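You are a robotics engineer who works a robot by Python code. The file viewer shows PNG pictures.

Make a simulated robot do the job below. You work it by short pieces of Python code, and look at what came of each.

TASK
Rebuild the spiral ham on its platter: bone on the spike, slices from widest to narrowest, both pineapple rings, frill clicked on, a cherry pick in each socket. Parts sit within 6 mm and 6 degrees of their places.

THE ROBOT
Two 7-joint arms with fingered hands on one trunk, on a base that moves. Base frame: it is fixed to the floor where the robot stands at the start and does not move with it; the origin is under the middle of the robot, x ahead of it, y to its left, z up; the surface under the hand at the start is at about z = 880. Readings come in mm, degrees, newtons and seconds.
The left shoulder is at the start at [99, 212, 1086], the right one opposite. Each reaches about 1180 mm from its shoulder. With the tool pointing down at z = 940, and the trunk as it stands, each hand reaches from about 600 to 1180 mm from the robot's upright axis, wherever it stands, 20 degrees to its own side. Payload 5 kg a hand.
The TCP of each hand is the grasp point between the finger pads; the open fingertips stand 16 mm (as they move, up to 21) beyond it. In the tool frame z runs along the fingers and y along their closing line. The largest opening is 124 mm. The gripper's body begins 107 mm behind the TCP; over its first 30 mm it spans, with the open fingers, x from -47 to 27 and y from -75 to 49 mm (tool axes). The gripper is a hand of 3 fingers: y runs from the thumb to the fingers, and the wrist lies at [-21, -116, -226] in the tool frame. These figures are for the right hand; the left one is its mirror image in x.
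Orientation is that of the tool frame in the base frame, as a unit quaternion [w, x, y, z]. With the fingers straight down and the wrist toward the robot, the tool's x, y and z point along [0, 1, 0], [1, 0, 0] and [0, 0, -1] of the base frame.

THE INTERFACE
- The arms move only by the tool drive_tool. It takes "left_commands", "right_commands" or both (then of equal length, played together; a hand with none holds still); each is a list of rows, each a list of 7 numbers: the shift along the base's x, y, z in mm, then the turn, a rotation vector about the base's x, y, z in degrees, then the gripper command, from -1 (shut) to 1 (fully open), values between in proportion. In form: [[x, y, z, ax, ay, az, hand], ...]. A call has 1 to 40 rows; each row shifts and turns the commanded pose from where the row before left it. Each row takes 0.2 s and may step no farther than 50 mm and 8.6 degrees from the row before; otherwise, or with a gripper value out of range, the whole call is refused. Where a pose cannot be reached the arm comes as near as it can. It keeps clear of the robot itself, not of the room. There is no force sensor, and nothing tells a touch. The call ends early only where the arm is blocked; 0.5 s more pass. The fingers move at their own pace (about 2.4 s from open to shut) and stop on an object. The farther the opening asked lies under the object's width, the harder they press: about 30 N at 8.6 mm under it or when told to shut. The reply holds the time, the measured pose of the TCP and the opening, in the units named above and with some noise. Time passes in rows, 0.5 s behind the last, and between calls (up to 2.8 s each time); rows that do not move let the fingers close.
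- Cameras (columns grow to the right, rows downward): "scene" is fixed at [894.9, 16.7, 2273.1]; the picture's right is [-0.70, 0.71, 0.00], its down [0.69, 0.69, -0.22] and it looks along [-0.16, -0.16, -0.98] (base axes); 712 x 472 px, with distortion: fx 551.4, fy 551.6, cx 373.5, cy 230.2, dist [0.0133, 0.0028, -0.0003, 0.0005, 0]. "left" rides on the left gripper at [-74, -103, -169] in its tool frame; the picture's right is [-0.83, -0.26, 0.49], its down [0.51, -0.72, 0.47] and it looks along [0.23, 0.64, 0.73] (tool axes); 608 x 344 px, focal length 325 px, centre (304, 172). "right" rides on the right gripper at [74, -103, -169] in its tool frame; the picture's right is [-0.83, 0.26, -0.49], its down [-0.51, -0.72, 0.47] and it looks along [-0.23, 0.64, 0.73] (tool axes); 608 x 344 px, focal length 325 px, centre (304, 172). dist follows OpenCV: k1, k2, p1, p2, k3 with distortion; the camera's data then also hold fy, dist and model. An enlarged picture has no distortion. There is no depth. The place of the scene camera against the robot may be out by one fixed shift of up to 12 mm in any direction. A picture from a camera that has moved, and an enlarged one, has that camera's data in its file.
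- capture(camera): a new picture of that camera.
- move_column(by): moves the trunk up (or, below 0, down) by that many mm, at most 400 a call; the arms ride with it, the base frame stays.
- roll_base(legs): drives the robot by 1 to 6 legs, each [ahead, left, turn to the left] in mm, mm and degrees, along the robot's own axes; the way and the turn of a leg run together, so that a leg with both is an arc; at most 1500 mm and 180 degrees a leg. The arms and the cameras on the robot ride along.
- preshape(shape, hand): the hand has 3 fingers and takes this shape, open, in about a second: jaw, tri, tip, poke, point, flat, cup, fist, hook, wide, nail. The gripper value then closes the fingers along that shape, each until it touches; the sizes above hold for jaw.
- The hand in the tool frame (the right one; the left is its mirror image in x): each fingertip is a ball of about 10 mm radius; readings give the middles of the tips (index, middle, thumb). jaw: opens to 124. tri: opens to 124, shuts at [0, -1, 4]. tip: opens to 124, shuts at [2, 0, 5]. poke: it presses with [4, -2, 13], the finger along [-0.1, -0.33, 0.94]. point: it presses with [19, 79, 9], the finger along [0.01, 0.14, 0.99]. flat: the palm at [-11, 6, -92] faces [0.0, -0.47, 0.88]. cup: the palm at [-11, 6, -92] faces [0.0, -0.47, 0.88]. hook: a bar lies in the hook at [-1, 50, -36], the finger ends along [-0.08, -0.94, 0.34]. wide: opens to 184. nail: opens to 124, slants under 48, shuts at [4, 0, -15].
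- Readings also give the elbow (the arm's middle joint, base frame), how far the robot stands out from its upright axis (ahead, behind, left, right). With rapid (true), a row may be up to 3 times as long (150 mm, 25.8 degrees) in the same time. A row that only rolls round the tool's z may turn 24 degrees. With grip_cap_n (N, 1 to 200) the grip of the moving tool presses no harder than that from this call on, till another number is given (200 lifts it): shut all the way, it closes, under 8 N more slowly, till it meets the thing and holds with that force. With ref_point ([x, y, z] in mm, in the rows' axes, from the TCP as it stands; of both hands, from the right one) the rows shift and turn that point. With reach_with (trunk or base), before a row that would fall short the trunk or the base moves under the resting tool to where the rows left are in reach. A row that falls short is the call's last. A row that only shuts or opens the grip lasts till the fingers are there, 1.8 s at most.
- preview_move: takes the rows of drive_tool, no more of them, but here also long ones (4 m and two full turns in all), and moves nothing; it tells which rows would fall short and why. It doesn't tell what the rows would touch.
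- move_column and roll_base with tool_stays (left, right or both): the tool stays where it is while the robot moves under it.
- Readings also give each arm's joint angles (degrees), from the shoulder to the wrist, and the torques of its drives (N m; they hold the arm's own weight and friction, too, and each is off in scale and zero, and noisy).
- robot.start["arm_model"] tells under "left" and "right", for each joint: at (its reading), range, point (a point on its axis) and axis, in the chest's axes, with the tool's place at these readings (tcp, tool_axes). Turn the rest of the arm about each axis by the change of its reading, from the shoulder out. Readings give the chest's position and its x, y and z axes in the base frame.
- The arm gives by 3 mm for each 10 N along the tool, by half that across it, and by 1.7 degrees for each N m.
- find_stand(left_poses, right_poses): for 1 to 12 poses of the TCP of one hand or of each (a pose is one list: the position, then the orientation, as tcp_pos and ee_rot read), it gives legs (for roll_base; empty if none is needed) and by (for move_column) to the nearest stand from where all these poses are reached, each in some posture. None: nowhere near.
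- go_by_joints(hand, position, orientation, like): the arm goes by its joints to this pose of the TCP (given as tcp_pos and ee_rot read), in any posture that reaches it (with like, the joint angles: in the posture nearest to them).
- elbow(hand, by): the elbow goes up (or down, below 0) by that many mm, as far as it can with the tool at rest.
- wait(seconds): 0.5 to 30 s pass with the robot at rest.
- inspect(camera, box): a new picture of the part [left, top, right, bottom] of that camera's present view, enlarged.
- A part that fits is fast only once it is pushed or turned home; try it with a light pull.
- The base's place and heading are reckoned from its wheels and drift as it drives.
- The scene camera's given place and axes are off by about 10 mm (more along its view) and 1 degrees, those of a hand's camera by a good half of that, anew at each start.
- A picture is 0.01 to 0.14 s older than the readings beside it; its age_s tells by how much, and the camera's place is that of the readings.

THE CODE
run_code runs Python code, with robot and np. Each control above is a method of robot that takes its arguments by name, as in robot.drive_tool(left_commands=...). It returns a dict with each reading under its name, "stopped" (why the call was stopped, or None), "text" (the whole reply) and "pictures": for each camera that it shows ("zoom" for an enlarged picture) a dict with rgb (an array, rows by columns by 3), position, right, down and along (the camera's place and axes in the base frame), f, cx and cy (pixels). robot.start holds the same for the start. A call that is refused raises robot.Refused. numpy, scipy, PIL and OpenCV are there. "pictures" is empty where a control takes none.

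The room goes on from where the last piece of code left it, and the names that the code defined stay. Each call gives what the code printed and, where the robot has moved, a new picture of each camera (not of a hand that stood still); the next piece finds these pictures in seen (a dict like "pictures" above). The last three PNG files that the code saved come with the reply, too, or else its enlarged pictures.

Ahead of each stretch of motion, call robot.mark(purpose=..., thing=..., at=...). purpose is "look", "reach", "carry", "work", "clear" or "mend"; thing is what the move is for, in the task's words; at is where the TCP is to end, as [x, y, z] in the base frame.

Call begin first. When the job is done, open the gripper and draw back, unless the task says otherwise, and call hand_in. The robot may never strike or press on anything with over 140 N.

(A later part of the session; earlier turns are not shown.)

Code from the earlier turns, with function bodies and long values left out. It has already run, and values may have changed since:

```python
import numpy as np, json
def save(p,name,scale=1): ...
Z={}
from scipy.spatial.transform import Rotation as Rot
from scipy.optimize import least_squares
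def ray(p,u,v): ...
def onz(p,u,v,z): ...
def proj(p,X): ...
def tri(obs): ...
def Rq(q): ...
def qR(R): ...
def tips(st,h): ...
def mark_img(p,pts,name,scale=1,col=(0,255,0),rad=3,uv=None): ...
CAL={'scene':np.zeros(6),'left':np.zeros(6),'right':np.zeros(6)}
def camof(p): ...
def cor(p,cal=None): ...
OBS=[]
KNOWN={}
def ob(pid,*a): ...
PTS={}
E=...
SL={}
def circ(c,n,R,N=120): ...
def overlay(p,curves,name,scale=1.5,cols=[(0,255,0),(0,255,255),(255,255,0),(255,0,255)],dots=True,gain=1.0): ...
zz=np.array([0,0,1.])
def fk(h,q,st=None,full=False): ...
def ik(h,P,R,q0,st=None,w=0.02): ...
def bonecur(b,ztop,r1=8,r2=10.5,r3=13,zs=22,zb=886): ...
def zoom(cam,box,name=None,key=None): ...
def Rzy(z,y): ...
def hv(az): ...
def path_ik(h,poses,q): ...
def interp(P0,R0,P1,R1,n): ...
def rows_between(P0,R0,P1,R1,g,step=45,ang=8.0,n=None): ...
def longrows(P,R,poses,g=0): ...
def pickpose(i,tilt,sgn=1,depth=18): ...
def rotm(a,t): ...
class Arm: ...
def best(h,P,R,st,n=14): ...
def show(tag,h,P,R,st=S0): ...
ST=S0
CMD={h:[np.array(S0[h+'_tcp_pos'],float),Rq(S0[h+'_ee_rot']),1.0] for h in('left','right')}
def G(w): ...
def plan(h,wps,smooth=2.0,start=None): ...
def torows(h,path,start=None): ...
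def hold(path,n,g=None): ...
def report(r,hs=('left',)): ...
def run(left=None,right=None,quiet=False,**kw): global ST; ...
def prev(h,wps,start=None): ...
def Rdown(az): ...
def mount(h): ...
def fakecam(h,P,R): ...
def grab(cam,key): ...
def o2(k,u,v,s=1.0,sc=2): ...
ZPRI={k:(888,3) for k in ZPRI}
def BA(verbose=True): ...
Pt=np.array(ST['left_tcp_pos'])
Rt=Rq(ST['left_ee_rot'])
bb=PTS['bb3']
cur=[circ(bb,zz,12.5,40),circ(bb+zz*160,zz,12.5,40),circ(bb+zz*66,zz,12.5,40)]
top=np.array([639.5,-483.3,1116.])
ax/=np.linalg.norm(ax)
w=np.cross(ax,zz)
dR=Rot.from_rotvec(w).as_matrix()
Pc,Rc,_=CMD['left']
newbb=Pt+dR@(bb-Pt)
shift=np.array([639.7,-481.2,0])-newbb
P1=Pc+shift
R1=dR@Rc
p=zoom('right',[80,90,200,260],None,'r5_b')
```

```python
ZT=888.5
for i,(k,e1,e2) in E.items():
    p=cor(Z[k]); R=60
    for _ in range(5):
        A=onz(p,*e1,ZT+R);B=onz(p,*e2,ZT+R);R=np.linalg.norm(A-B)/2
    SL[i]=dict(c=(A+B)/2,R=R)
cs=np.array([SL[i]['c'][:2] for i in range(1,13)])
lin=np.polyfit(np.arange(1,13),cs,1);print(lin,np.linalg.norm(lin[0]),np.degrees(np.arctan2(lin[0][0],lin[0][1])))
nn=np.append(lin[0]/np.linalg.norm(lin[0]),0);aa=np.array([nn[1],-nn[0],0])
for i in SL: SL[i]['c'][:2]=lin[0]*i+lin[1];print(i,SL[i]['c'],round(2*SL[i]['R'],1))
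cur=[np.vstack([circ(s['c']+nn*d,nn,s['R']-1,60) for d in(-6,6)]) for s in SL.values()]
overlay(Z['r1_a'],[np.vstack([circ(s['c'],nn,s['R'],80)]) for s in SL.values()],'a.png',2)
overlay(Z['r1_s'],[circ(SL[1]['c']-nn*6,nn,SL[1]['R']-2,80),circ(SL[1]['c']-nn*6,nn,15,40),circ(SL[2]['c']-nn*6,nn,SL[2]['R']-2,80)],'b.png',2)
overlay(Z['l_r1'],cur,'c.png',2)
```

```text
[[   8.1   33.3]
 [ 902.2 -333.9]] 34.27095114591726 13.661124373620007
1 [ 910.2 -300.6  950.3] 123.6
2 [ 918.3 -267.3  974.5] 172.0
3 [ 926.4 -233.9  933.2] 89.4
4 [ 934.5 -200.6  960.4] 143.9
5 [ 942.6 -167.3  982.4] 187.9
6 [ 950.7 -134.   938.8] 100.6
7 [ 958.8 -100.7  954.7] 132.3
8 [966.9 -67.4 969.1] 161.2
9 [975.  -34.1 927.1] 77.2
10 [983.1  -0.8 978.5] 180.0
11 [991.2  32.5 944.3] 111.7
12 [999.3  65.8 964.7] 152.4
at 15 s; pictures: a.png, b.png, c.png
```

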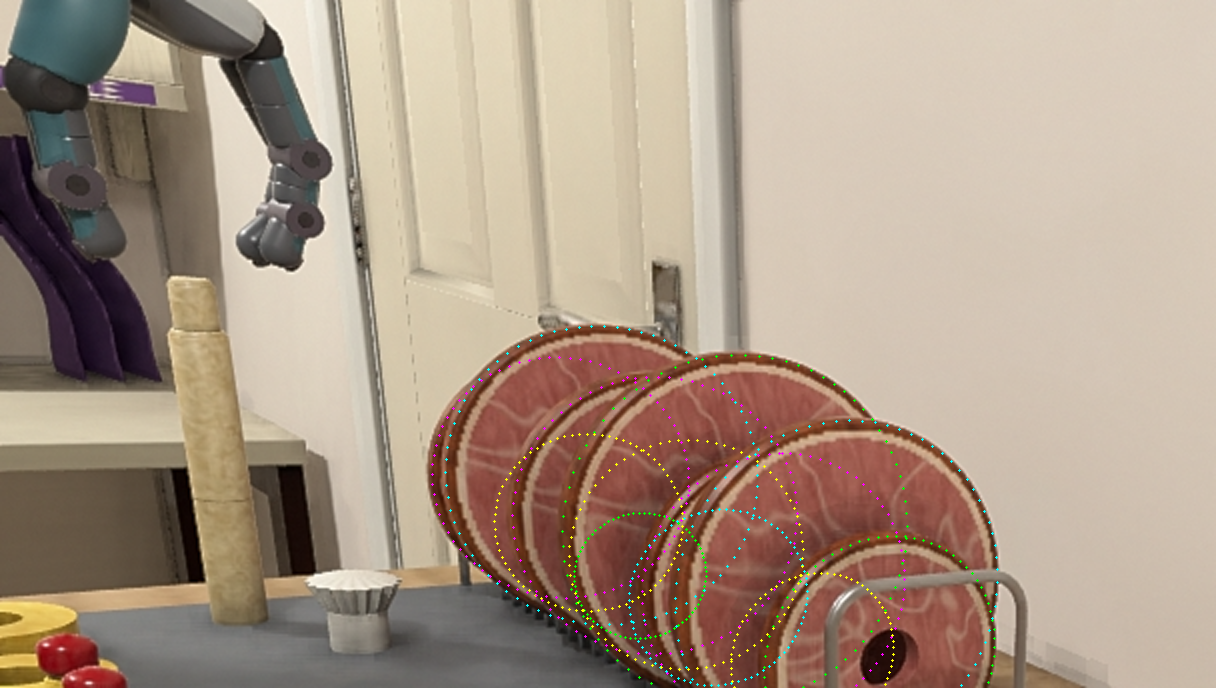

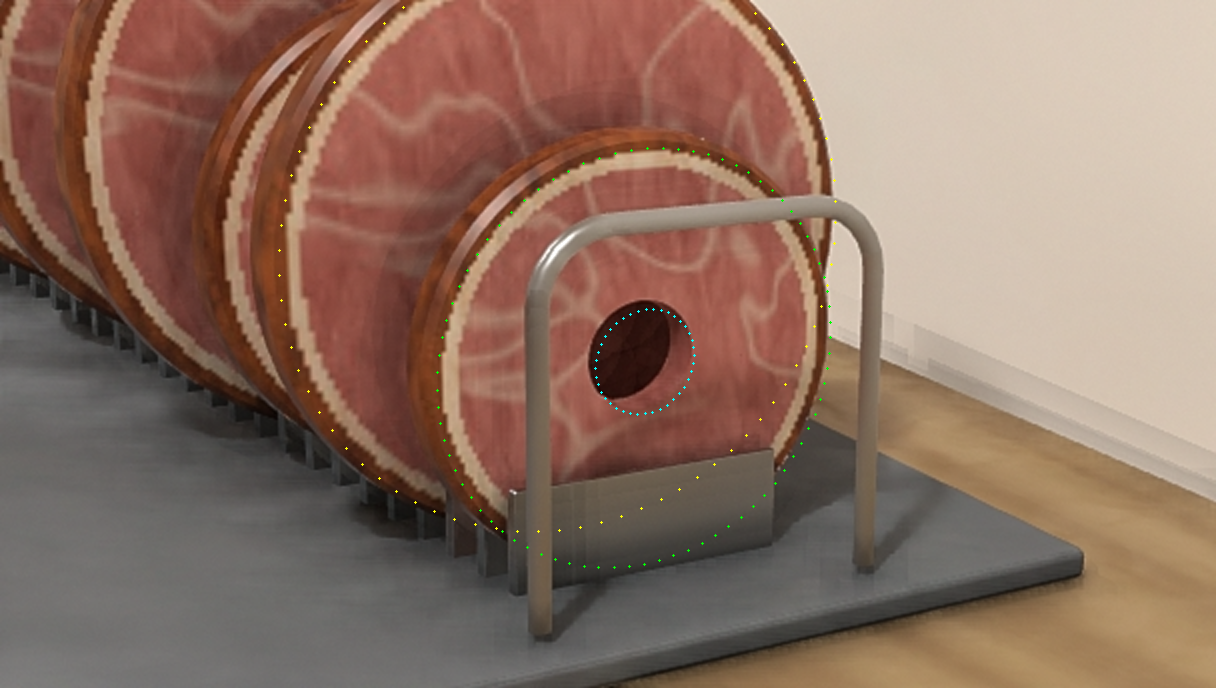

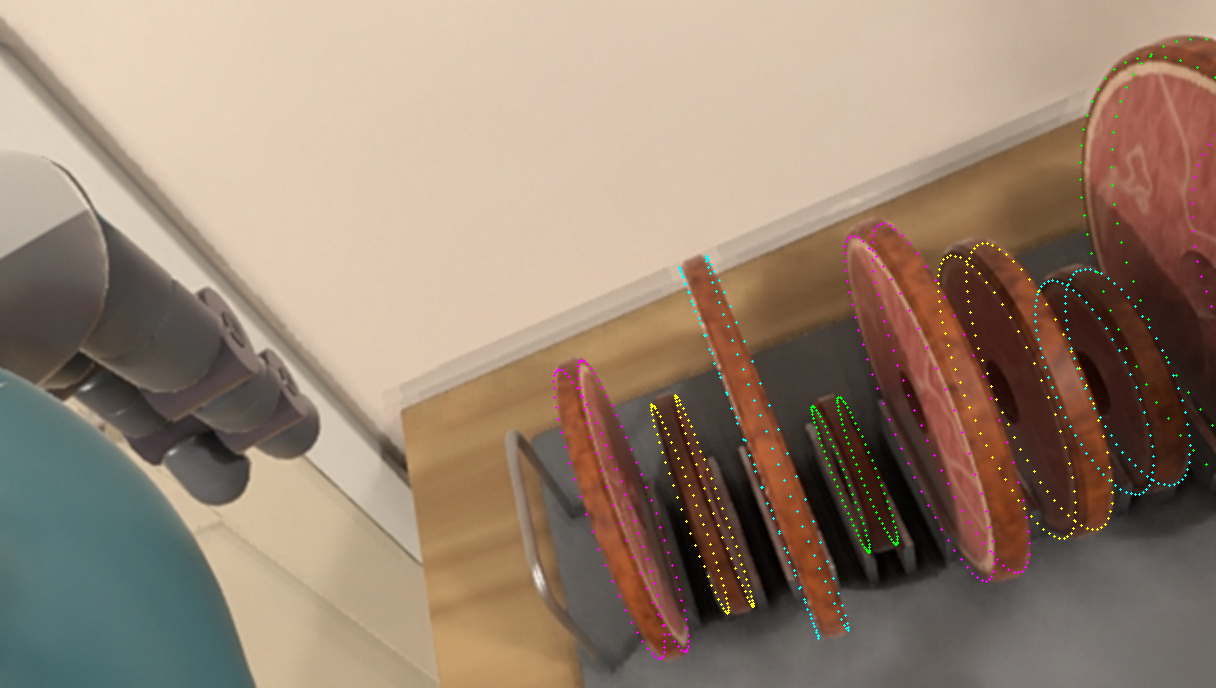

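```python
for i in SL: SL[i]['c'][2]+=1.5
SP=np.array([639.7,-481.2,0]);TILT=22
def pickpose(i,depth,tilt=TILT):
    z=-zz*np.cos(np.radians(tilt))+aa*np.sin(np.radians(tilt))
    return SL[i]['c']-z*(SL[i]['R']-depth),Rzy(z,-nn)
Pp,Rp=pickpose(5,24);Ppre=Pp-Rp[:,2]*50
Pc,Rc,_=CMD['left']
wps=[(Pc+zz*80,Rc,G(46),25),(Ppre+zz*25-aa*20,Rp,G(30),40,6),(Ppre,Rp,G(30),15)]
print(prev('left',wps+[(Pp,Rp)]))
robot.mark(purpose='clear',thing='bone',at=list(map(float,Pc+zz*80)))
run(left=[(Pc+zz*2.5,Rc,G(46)),(Pc+zz*2.5,Rc,G(46)),(Pc+zz*2.5,Rc,G(46))],quiet=True,grip_cap_n=200)
robot.mark(purpose='reach',thing='widest slice',at=list(map(float,Pp)))
r=run(left=plan('left',wps,smooth=2))
p=zoom('left',[230,130,608,344],None,'l6');overlay(p,[np.vstack([circ(SL[i]['c']+nn*d,nn,SL[i]['R']-1,80) for d in(-6,6)]) for i in(4,5,6,7)]+[tips(ST,'left')],'a.png',2)
p=zoom('right',[80,90,200,260],None,'r6_b');save(p,'b.png',2)
```

```text
every row is in reach
t 19.9 stopped None chest [83.6, -0.3, 1096.0]
left tcp [ 896.9 -156.7 1095.8] err [-2.1  0.   0.6] rot err [0.2 0.  0.1] w 29.1
   q [135.7, 11.0, -75.4, 60.1, 108.7, -70.9, -60.7] elbow [570.7, 270.1, 1171.1] tips [[-9.4, 24.6, 5.1], [16.0, 25.2, 4.1], [0.3, -24.9, 3.8]]
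   tq [50.81, 2.57, 15.42, 2.35, 1.1, 1.06, -0.05]
at 20 s; pictures: scene, left, a.png, b.png
```

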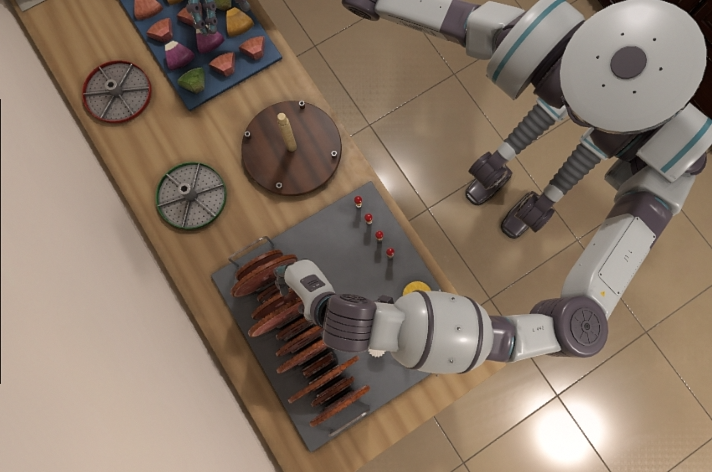

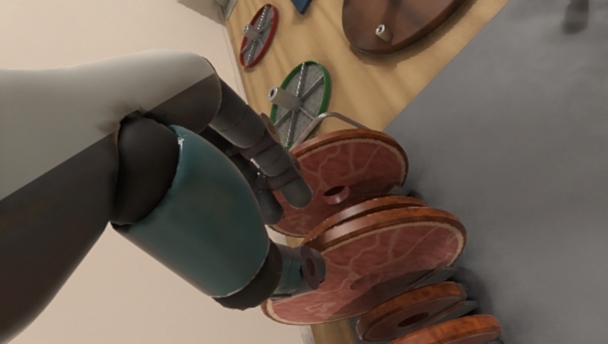

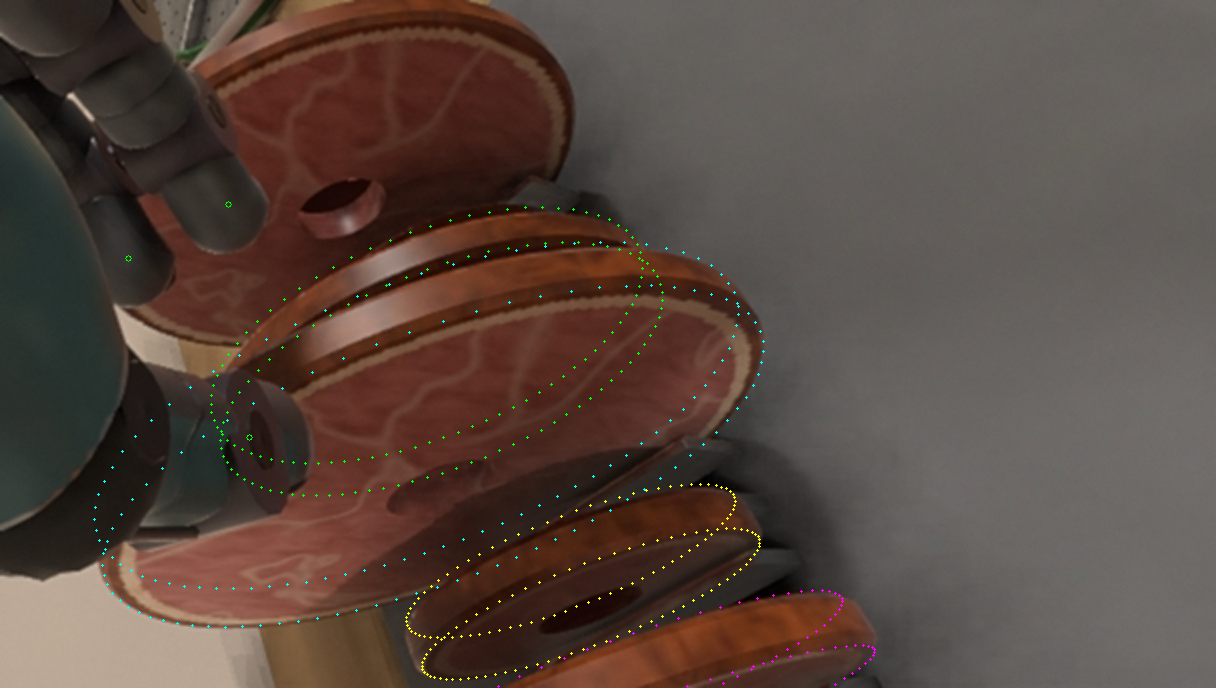

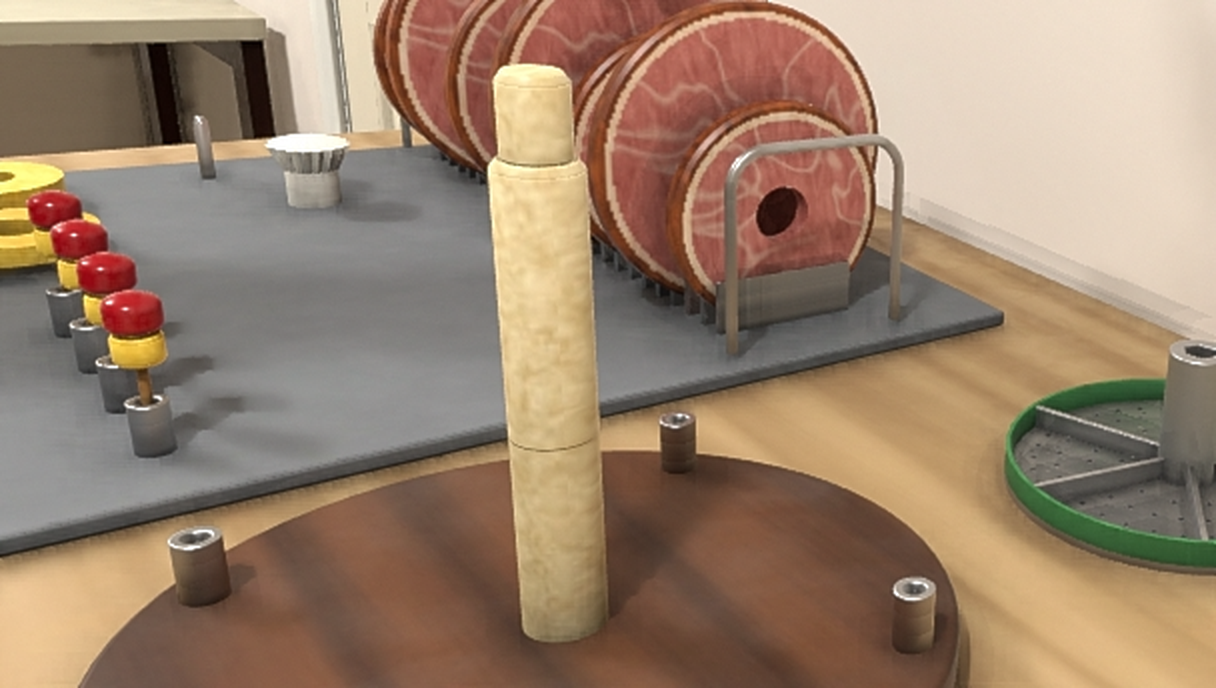

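```python
path=plan('left',[(Pp+[1.5,0,0],Rp,G(26),16)],smooth=1.5)
path=hold(hold(path,1),2,-1)
r=run(left=path)
p=zoom('left',[230,130,608,344],None,'l7');overlay(p,[np.vstack([circ(SL[i]['c']+nn*d,nn,SL[i]['R']-1,80) for d in(-6,6)]) for i in(5,)]+[tips(ST,'left')],'a.png',2)
p=zoom('right',[80,20,200,120],None,'r7');save(p,'b.png',2)
# simulate the carry
def placeR(az,pitch=0):
    h=hv(az);return Rzy(h*np.cos(np.radians(pitch))-zz*np.sin(np.radians(pitch)),-zz)
def midR(Rp,Rl,s): return Rot.from_rotvec(Rot.from_matrix(Rl@Rp.T).as_rotvec()*s).as_matrix()@Rp
Rl=placeR(-36)
print('turn',np.degrees(Rot.from_matrix(Rl@Rp.T).magnitude()),[(midR(Rp,Rl,s).T@-zz).round(2).tolist() for s in np.linspace(0,1,6)])
```

```text
t 22.7 stopped None chest [83.1, 0.3, 1098.7]
left tcp [ 918.1 -161.2 1050.8] err [-0.6 -0.   2. ] rot err [0.1 0.1 0.1] w 4.8
   q [132.2, 9.7, -75.6, 57.6, 107.1, -69.2, -63.8] elbow [571.8, 259.2, 1144.0] tips [[-8.2, 10.0, 4.7], [15.4, 11.8, 4.4], [0.5, -14.5, 3.1]]
   tq [52.75, 1.3, 16.81, 2.22, 1.01, 0.72, -0.01]
turn 120.19584241603404 [[-0.37, 0.0, 0.93], [-0.54, 0.26, 0.8], [-0.59, 0.54, 0.6], [-0.5, 0.78, 0.38], [-0.29, 0.94, 0.17], [0.0, 1.0, 0.0]]
at 23 s; pictures: scene, left, a.png, b.png
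```

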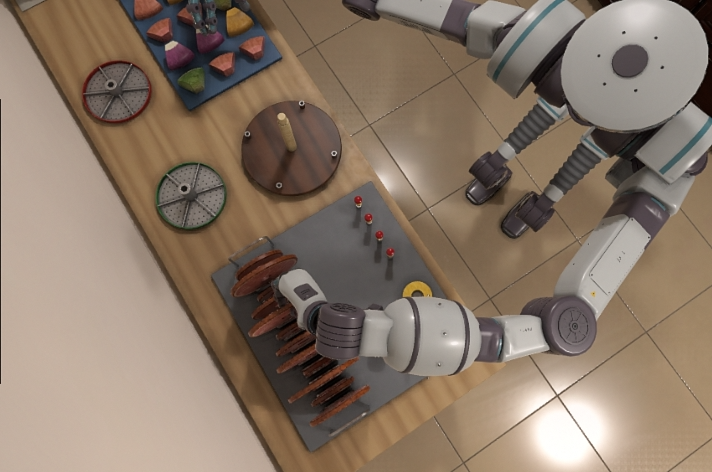

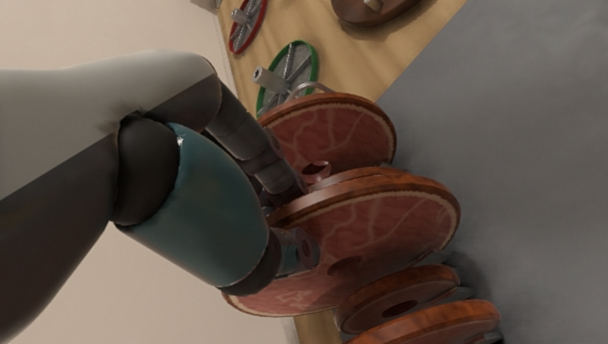

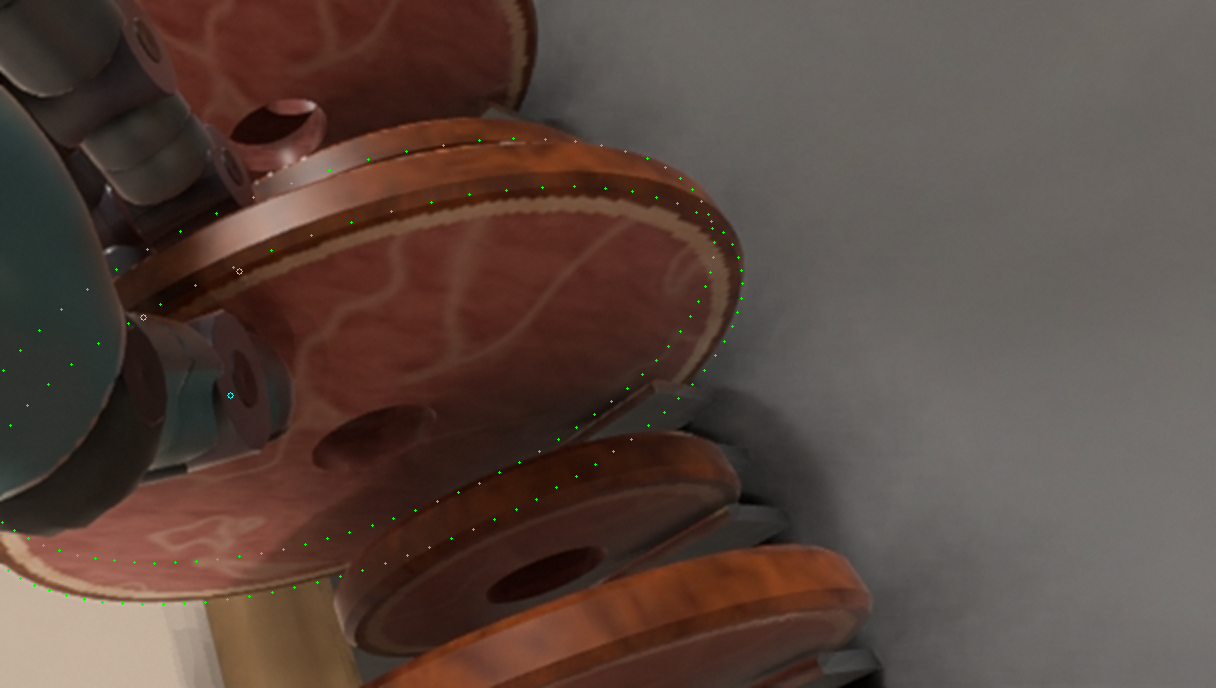

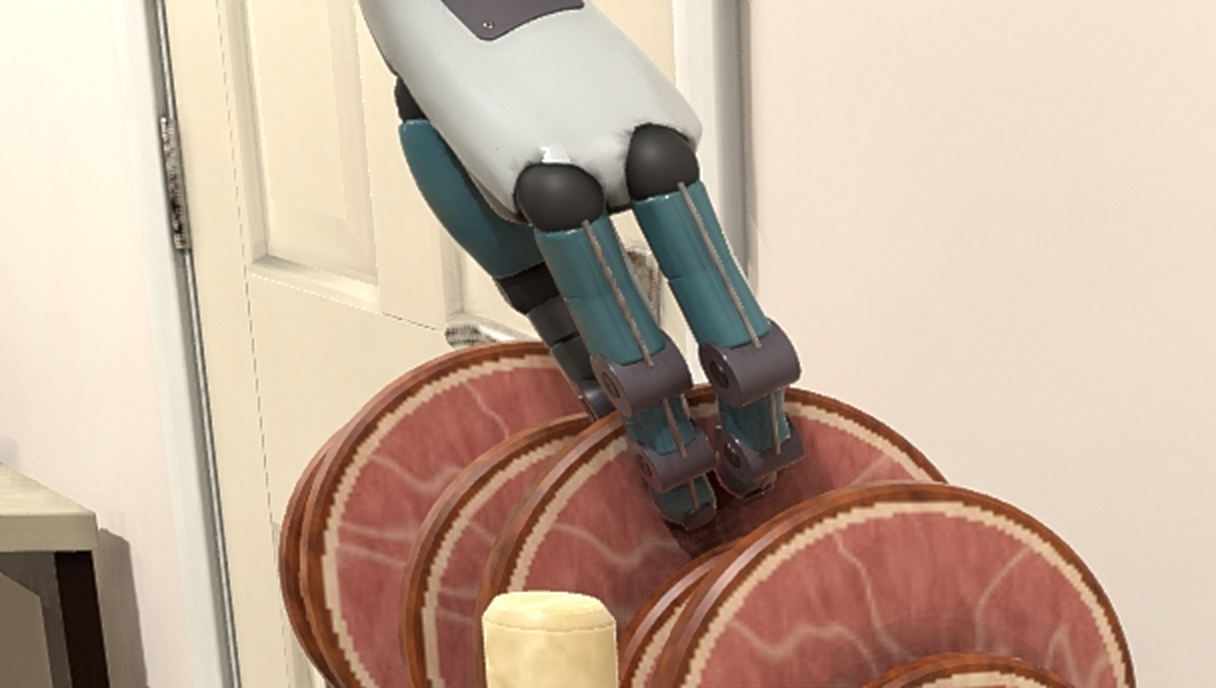

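```python
RACK=set(range(1,13));AZ=-36
def carryR(Rp,Rl,s):
    # roll about the rack's horizontal axis while yawing; keeps the slice's weight from twisting the pinch
    Rr=Rot.from_rotvec(aa*np.radians(90*s)).as_matrix()@Rp
    Rend=Rot.from_rotvec(aa*np.radians(90)).as_matrix()@Rp
    w=Rot.from_matrix(Rl@Rend.T).as_rotvec()
    return Rot.from_rotvec(w*s).as_matrix()@Rr
print([(carryR(Rp,Rl,s).T@-zz).round(2).tolist() for s in np.linspace(0,1,6)])
def d_disc(X,c,R,t=6):
    v=X-c;a=np.abs(v@nn)-t;r=np.linalg.norm(v-np.outer(v@nn,nn),axis=1)-R
    return np.hypot(np.maximum(a,0),np.maximum(r,0))+np.minimum(np.maximum(a,r),0)
def d_cyl(X,c,R,top):
    r=np.linalg.norm(X[:,:2]-c[:2],axis=1)-R;a=X[:,2]-top
    return np.hypot(np.maximum(a,0),np.maximum(r,0))+np.minimum(np.maximum(a,r),0)
def d_seg(X,A,B):
    t=np.clip((X-A)@(B-A)/((B-A)@(B-A)),0,1);return np.linalg.norm(X-A-np.outer(t,B-A),axis=1)
HT=985
def clearance(X,skip=()):
    d={f'sl{j}':d_disc(X,SL[j]['c'],SL[j]['R']).min() for j in RACK if j not in skip}
    d['bone']=d_cyl(X,SP,13,1089).min();d['frill']=d_cyl(X,PTS['frill'],23,932).min()
    d['cherry']=d_seg(X,np.array([628.7,-247,950]),np.array([666,-99,950])).min()-11
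    for a,b in(('hR1','hR2'),('hL1','hL2')):
        A=PTS[a].copy();B=PTS[b].copy();A2=A.copy();B2=B.copy();A2[2]=B2[2]=HT
        d[a]=min(d_seg(X,A2,B2).min(),d_seg(X,A,A2).min(),d_seg(X,B,B2).min())-3.5
    return d
def discpts(c,n,R): return np.vstack([circ(c+np.array(n)*t,n,R*f,48) for t in(-6,6) for f in(1,.8,.6,.4,.2)])
def checkcarry(path,i,ct,skipn=0):
    worst={}
    for k,(P,R,g) in enumerate(path):
        if k<skipn: continue
        for a,v in clearance(discpts(P+R@ct,R[:,1],SL[i]['R']),(i,)).items():
            if v<worst.get(a,(1e9,))[0]:worst[a]=(round(float(v)),k)
    return {a:v for a,v in worst.items() if v[0]<30}
def carry_wps(Pp,Rp,Pend,Rl,ztop=1150):
    P1=Pp+zz*38-aa*8;P2=Pp-aa*110;P2[2]=max(Pp[2]+95,1100)
    P3=np.array([Pend[0],Pend[1],ztop]);w=[(P1,Rp,-1,16),(P2,Rp,-1,32)]
    for s in np.linspace(0,1,7)[1:]:
        P=P2+(P3-P2)*0.85*s**1.2-aa*35*np.sin(np.pi*s);P[2]=P2[2]+(ztop-P2[2])*min(1,s*2)
        w.append((P,carryR(Rp,Rl,s),-1,38,7))
    w+=[(P3,Rl,-1,24),(Pend,Rl,-1,12)]
    return w
ct=np.array([0,-1,SL[5]['R']-22.]);Pend=SP-Rl@ct;Pend[2]=1130
wps=carry_wps(CMD['left'][0],Rp,Pend,Rl);path=plan('left',wps,smooth=2)
print(len(path),checkcarry(path,5,ct));print(prev('left',wps))
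```

```text
[[-0.37, 0.0, 0.93], [-0.36, 0.31, 0.88], [-0.3, 0.59, 0.75], [-0.22, 0.81, 0.54], [-0.12, 0.95, 0.29], [0.0, 1.0, 0.0]]
31 {'sl2': (22, 13), 'sl4': (10, 8), 'sl6': (21, 5)}
every row is in reach
at 23 s; pictures: scene
```

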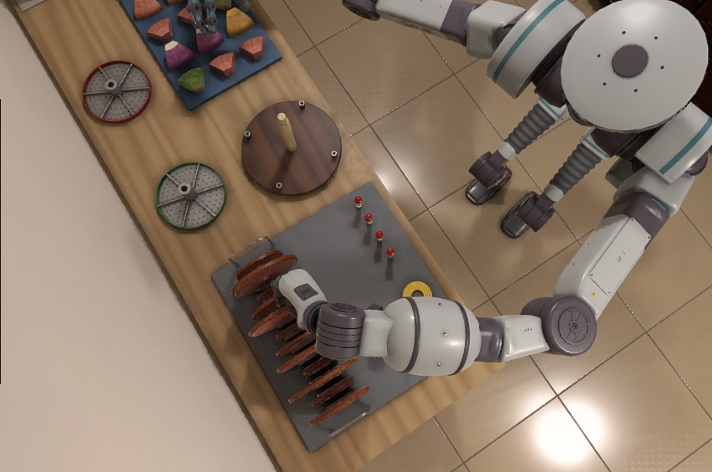

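```python
def carry_wps(Pp,Rp,Pend,Rl,ztop=1150,lift=115,back=125):
    P1=Pp+zz*38-aa*8;P2=Pp-aa*back;P2[2]=Pp[2]+lift
    P3=np.array([Pend[0],Pend[1],ztop]);w=[(P1,Rp,-1,16),(P2,Rp,-1,32)]
    for s in np.linspace(0,1,7)[1:]:
        P=P2+(P3-P2)*0.85*s**1.2-aa*35*np.sin(np.pi*s);P[2]=P2[2]+(ztop-P2[2])*min(1,s*1.6)
        w.append((P,carryR(Rp,Rl,s),-1,38,7))
    w+=[(P3,Rl,-1,24),(Pend,Rl,-1,12)]
    return w
wps=carry_wps(CMD['left'][0],Rp,Pend,Rl);path=plan('left',wps,smooth=2)
cc=checkcarry(path,5,ct);print(len(path),cc)
assert min(v[0] for v in cc.values())>15
robot.mark(purpose='carry',thing='widest slice onto the bone',at=list(map(float,[Pend[0],Pend[1],950])))
r=run(left=path);RACK.discard(5)
p=zoom('right',[20,30,230,150],None,'r8');save(p,'a.png',2)
p=zoom('left',[230,130,608,344],None,'l8');save(p,'b.png',2)
p=zoom('scene',[225,60,365,200],None,'s8');save(p,'c.png',1.5)
```

```text
32 {'sl4': (24, 7), 'sl6': (21, 5)}
t 29.6 stopped None chest [83.3, 0.1, 1098.6]
left tcp [ 583.3 -438.6 1131.1] err [1.8 0.3 1.1] rot err [-0.1 -0.1 -0. ] w 3.1
   q [151.9, -9.4, -87.9, 103.2, 60.5, -73.7, -92.3] elbow [514.0, 95.8, 1292.3] tips [[-6.2, 10.9, 4.7], [14.0, 10.1, 3.8], [0.5, -14.5, 3.1]]
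   tq [35.1, 12.11, 19.32, -5.13, -1.87, -0.25, -0.3]
at 30 s; pictures: scene, left, a.png, b.png, c.png
```

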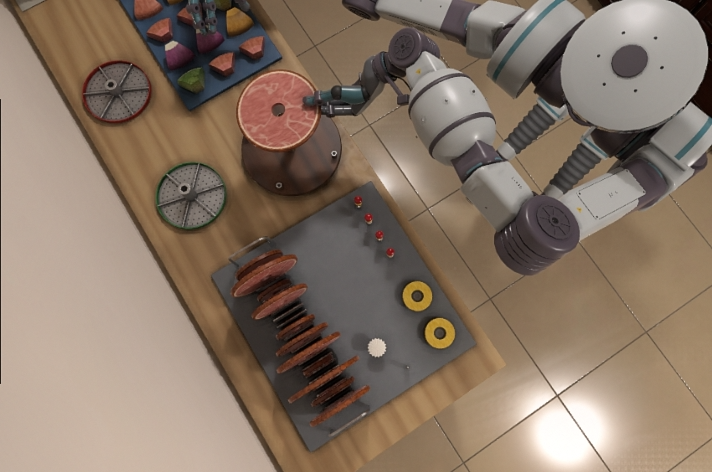

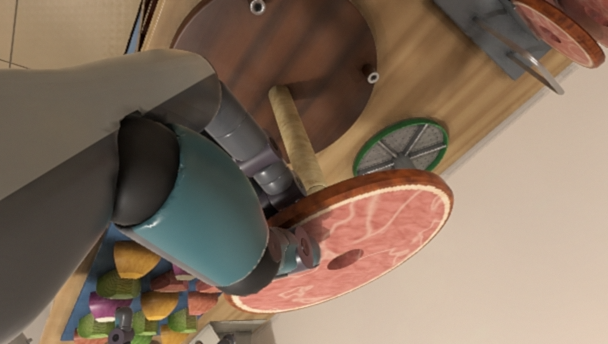

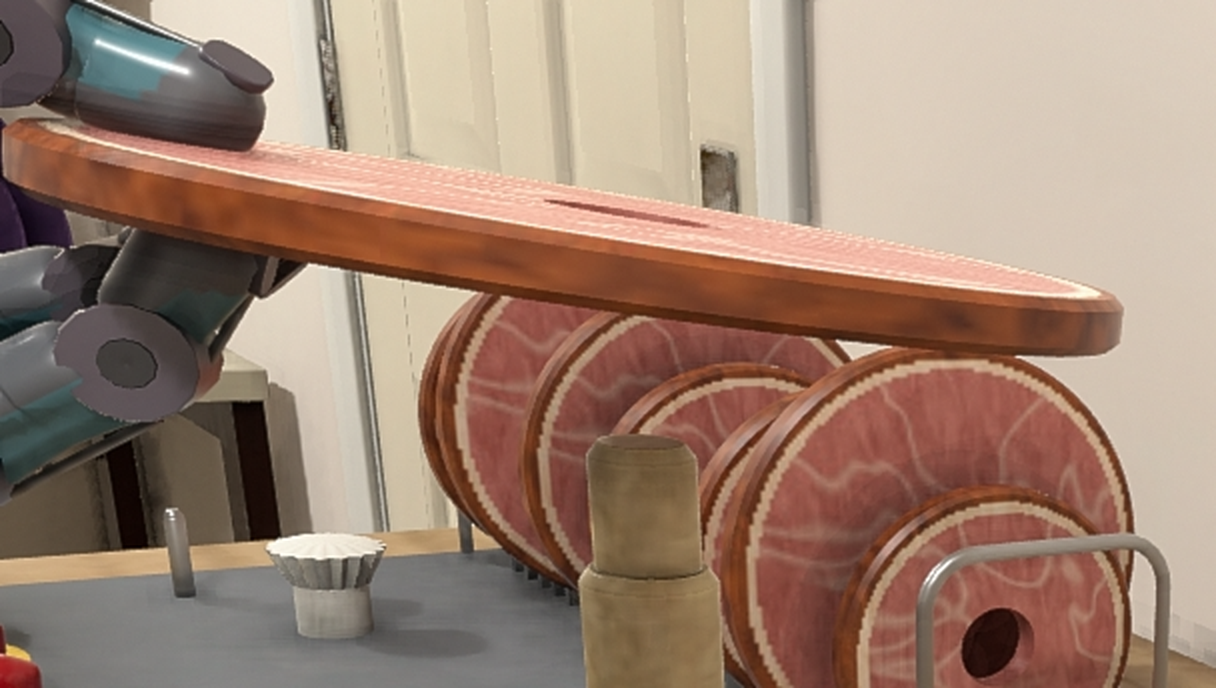

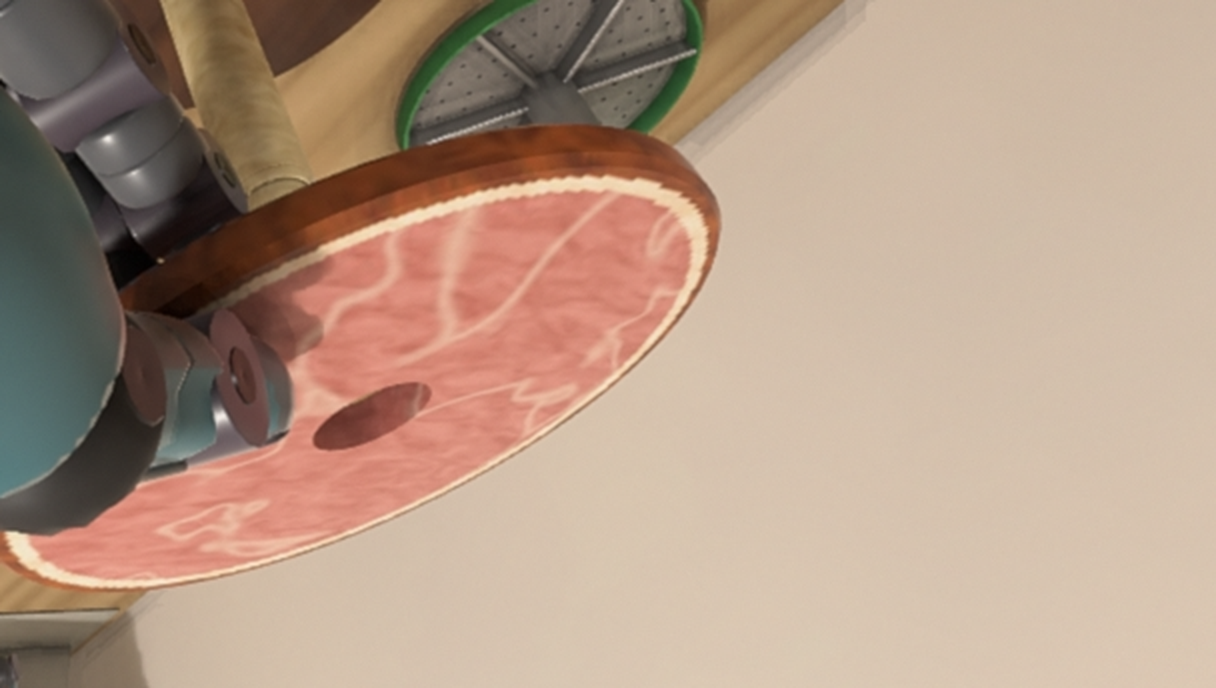

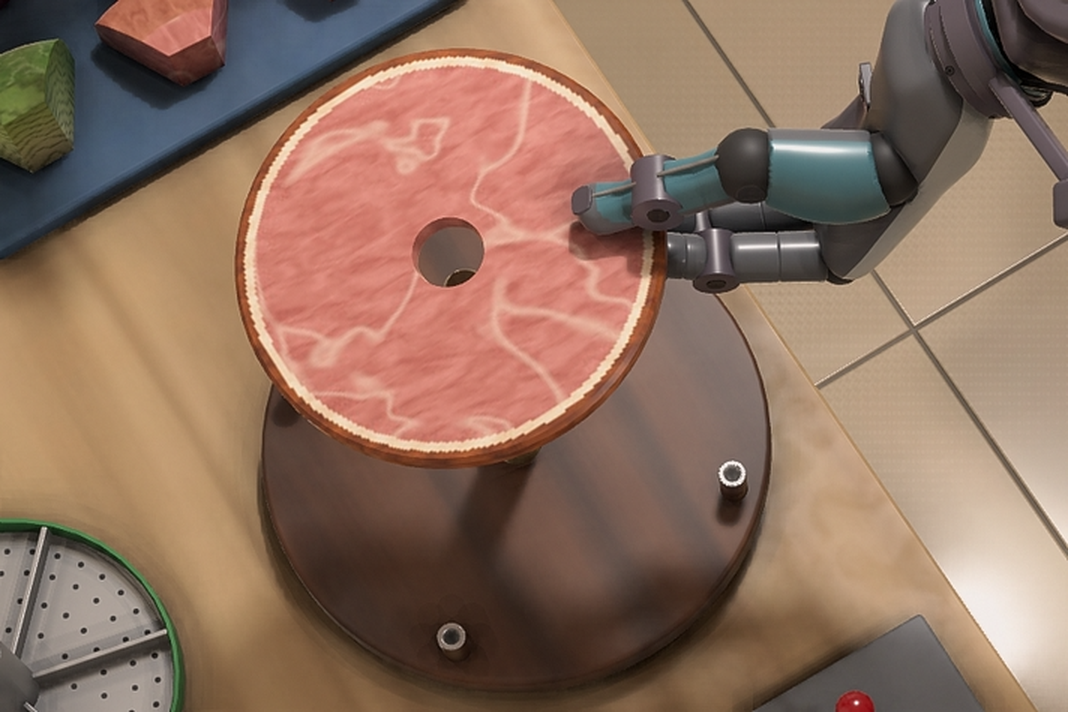

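```python
from scipy.ndimage import map_coordinates,gaussian_filter
def edge_pts(p,C,ctr,X,win,sign,ch,minstr):
    # X: 3D points on a circle round ctr ; search along the picture normal for the best step (sign=-1: darker outward)
    U=proj(C,X);Tn=np.roll(U,-1,0)-np.roll(U,1,0);N=np.stack([Tn[:,1],-Tn[:,0]],1);N/=np.linalg.norm(N,axis=1)[:,None]+1e-9
    N*=np.sign(((U-proj(C,ctr))*N).sum(1))[:,None]
    ts=np.arange(-win,win+.01,.5);Q=U[:,None]+N[:,None]*ts[None,:,None]
    prof=map_coordinates(ch,[Q[...,1],Q[...,0]],order=1,mode='nearest')
    gr=sign*(prof[:,4:]-prof[:,:-4]);k=gr.argmax(1);st=gr.max(1)
    H,W=ch.shape;ok=(st>minstr)&(k>0)&(k<gr.shape[1]-1)&(U[:,0]>3)&(U[:,0]<W-3)&(U[:,1]>3)&(U[:,1]<H-3)
    return U+N*ts[k+2][:,None],N,ok
def nrm(a,b): v=np.array([a,b,1.]);return v/np.linalg.norm(v)
def fit_slice(pics,c,n,Rw,Rh=15.5,thumb=None,wins=(5,3,2,1.2,1.0)):
    # c: centre of the TOP face
    x=np.array([*c,n[0]/n[2],n[1]/n[2],Rw,Rh]);x0=x.copy()
    Cs=[cor(p) for p in pics];chs=[gaussian_filter(p['rgb'][...,1].astype(float),.8) for p in pics]
    for wmm in wins:
        D=[]
        for p,C,ch in zip(pics,Cs,chs):
            sc=C['f']/((x[:3]-C['position'])@C['along'])
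            for j,sg,N,ms in((5,-1,160,14),(6,1,60,6)):
                X=circ(x[:3],nrm(*x[3:5]),x[j],N)
                E_,Nn,ok=edge_pts(p,C,x[:3],X,max(4,wmm*sc),sg,ch,ms)
                if thumb is not None:
                    tv=thumb-C['position'];dirs=X-C['position'];dirs/=np.linalg.norm(dirs,axis=1)[:,None]
                    for t in tv: ok&=np.linalg.norm(np.cross(dirs,t),axis=1)>15
                D.append((C,j,N,E_,Nn,ok,sc))
        def f(x):
            r=[((proj(C,circ(x[:3],nrm(*x[3:5]),x[j],N))-E_)*Nn).sum(1)[ok]/sc for C,j,N,E_,Nn,ok,sc in D]
            return np.concatenate(r+[(x[5:]-x0[5:])/2])
        s=least_squares(f,x,loss='cauchy',f_scale=max(.35,wmm/5),x_scale=[1,1,1,.01,.01,1,1]);x=s.x
    r=np.abs(f(x))
    return x[:3],nrm(*x[3:5]),x[5],x[6],(round(float(np.median(r)),2),int((r<.7).sum()),len(r))
def thumbpts(st,h='left'):
    P=np.array(st[h+'_tcp_pos']);R=Rq(st[h+'_ee_rot'])
    return P+np.array([[0,-15,3],[0,-20,-12],[0,-28,-28],[0,-36,-45],[0,-45,-60],[0,-45,-80],[0,-45,-100]])@R.T
c0,e=tri([(cor(Z['r8']),313,106),(cor(Z['l8']),186,208),(cor(Z['s8']),299,168)]);print(c0,e)
h=hv(AZ);n0=zz*np.cos(np.radians(8))+h*np.sin(np.radians(8))
c,n,Rw,Rh,q=fit_slice([Z['s8'],Z['l8']],c0,n0,SL[5]['R']-4,thumb=thumbpts(ST))
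Pt=np.array(ST['left_tcp_pos']);Rt=Rq(ST['left_ee_rot'])
print(c,Rw,Rh,q,'droop',np.degrees(np.arcsin(n@h)),'roll',np.degrees(np.arcsin(n@np.cross(zz,h))),'in tool',Rt.T@(c-Pt))
BT=onz(cor(Z['r8']),320,221.5,1088);print('bone top along ray',BT)
cur=[circ(c,n,Rw,100),circ(c,n,Rh,40),circ(c-n*11,n,Rw+2,100),circ(SP+zz*1088,zz,8,30),circ(SP+zz*1061,zz,12.5,30)]
overlay(Z['r8'],cur,'a.png',2);overlay(Z['l8'],cur,'b.png',2);overlay(Z['s8'],cur,'c.png',1.5)
```

```text
[ 641.6 -477.7 1132.3] [1.4, 0.8, 1.6]
[ 642.3 -480.2 1130.6] 89.37120643752247 15.722589308908738 (0.23, 327, 368) droop 4.783700892880021 roll 2.8621520841596735 in tool [-1.   0.7 72.2]
bone top along ray [ 637.4 -481.4 1088. ]
at 30 s; pictures: a.png, b.png, c.png
```

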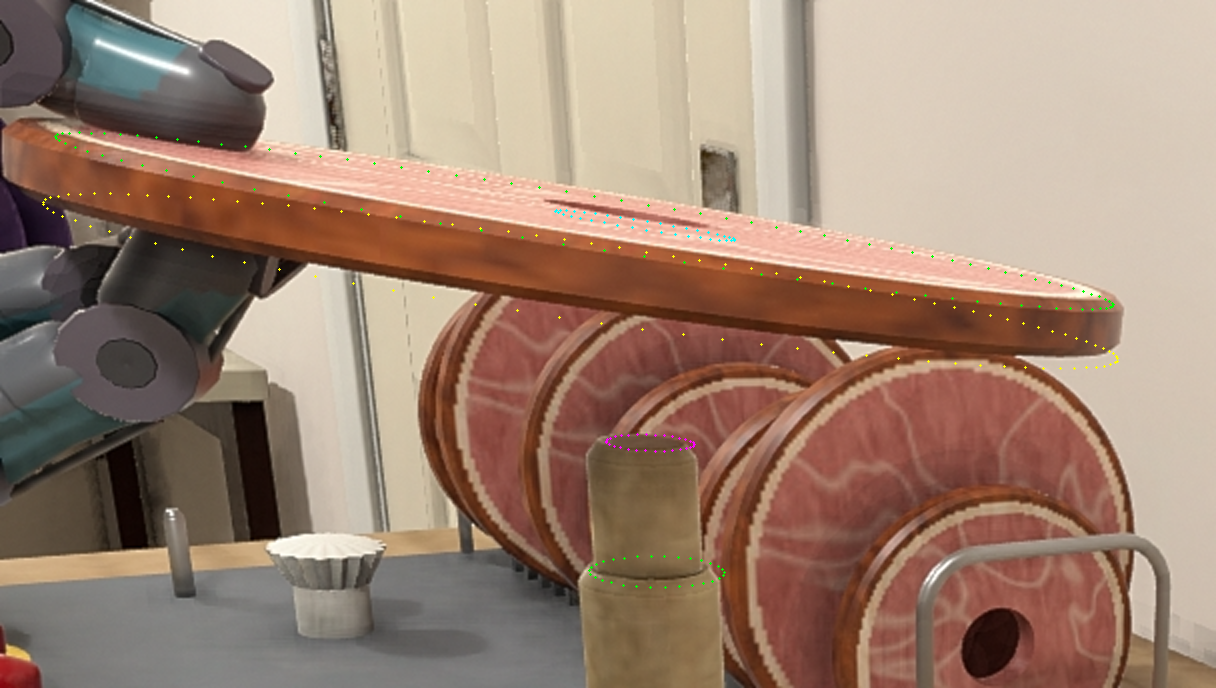

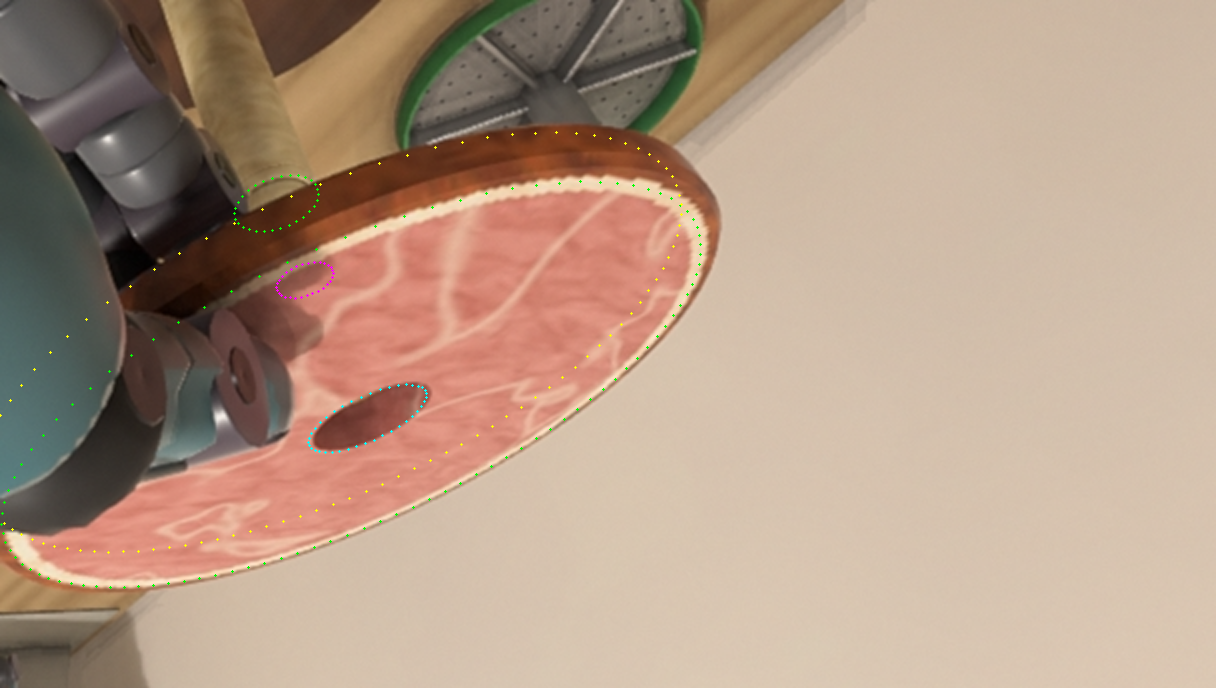

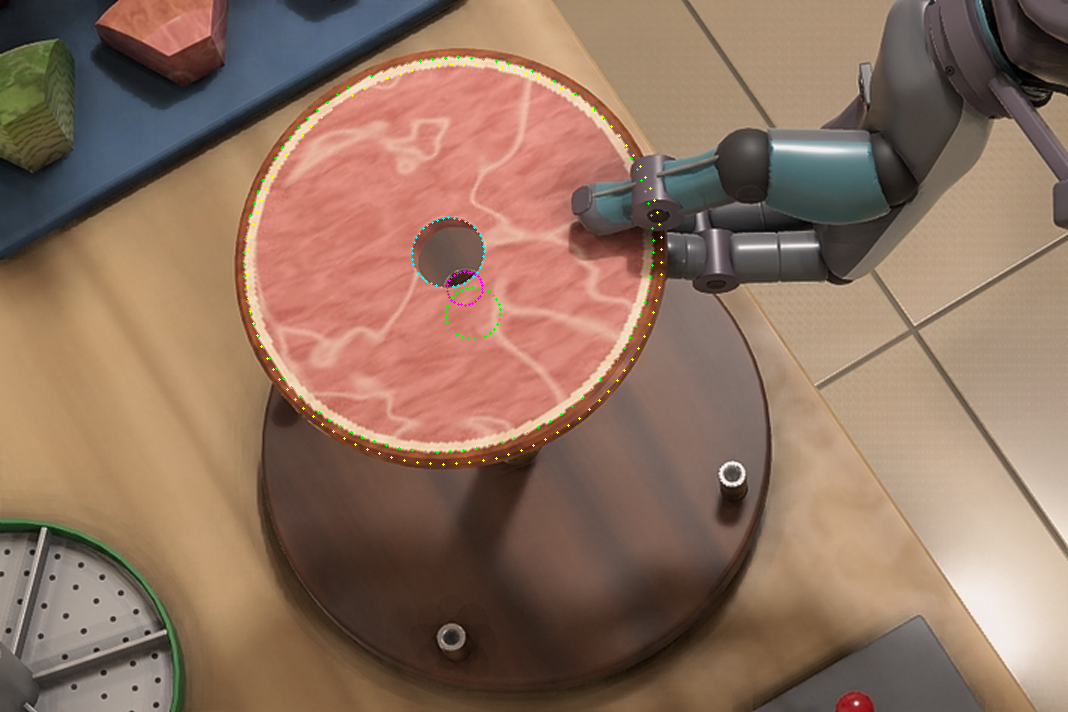

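```python
lat=np.cross(zz,h)
Pc,Rc,_=CMD['left']
Pa=Pc-lat*2.0+h*0.5
r=run(left=plan('left',[(Pa-zz*22,Rc,-1,14),(Pa-zz*90,Rc,-1,11)],smooth=1.5))
p=zoom('right',[0,80,250,222],None,'r9');save(p,'a.png',2)
p=zoom('scene',[225,70,365,200],None,'s9');save(p,'c.png',1.5)
```

```text
t 31.8 stopped None chest [83.2, 0.2, 1099.0]
left tcp [ 582.  -441.8 1040.2] err [ 1.3 -1.   0.2] rot err [-0.2 -0.2  0.1] w 3.7
   q [143.5, -11.3, -92.7, 105.8, 50.4, -75.4, -87.8] elbow [541.0, 83.7, 1222.1] tips [[-7.8, 9.6, 4.8], [16.4, 10.0, 3.9], [0.5, -14.5, 3.1]]
   tq [34.01, 8.25, 18.78, -3.2, -1.92, -0.4, -0.38]
at 32 s; pictures: scene, left, a.png, c.png
```

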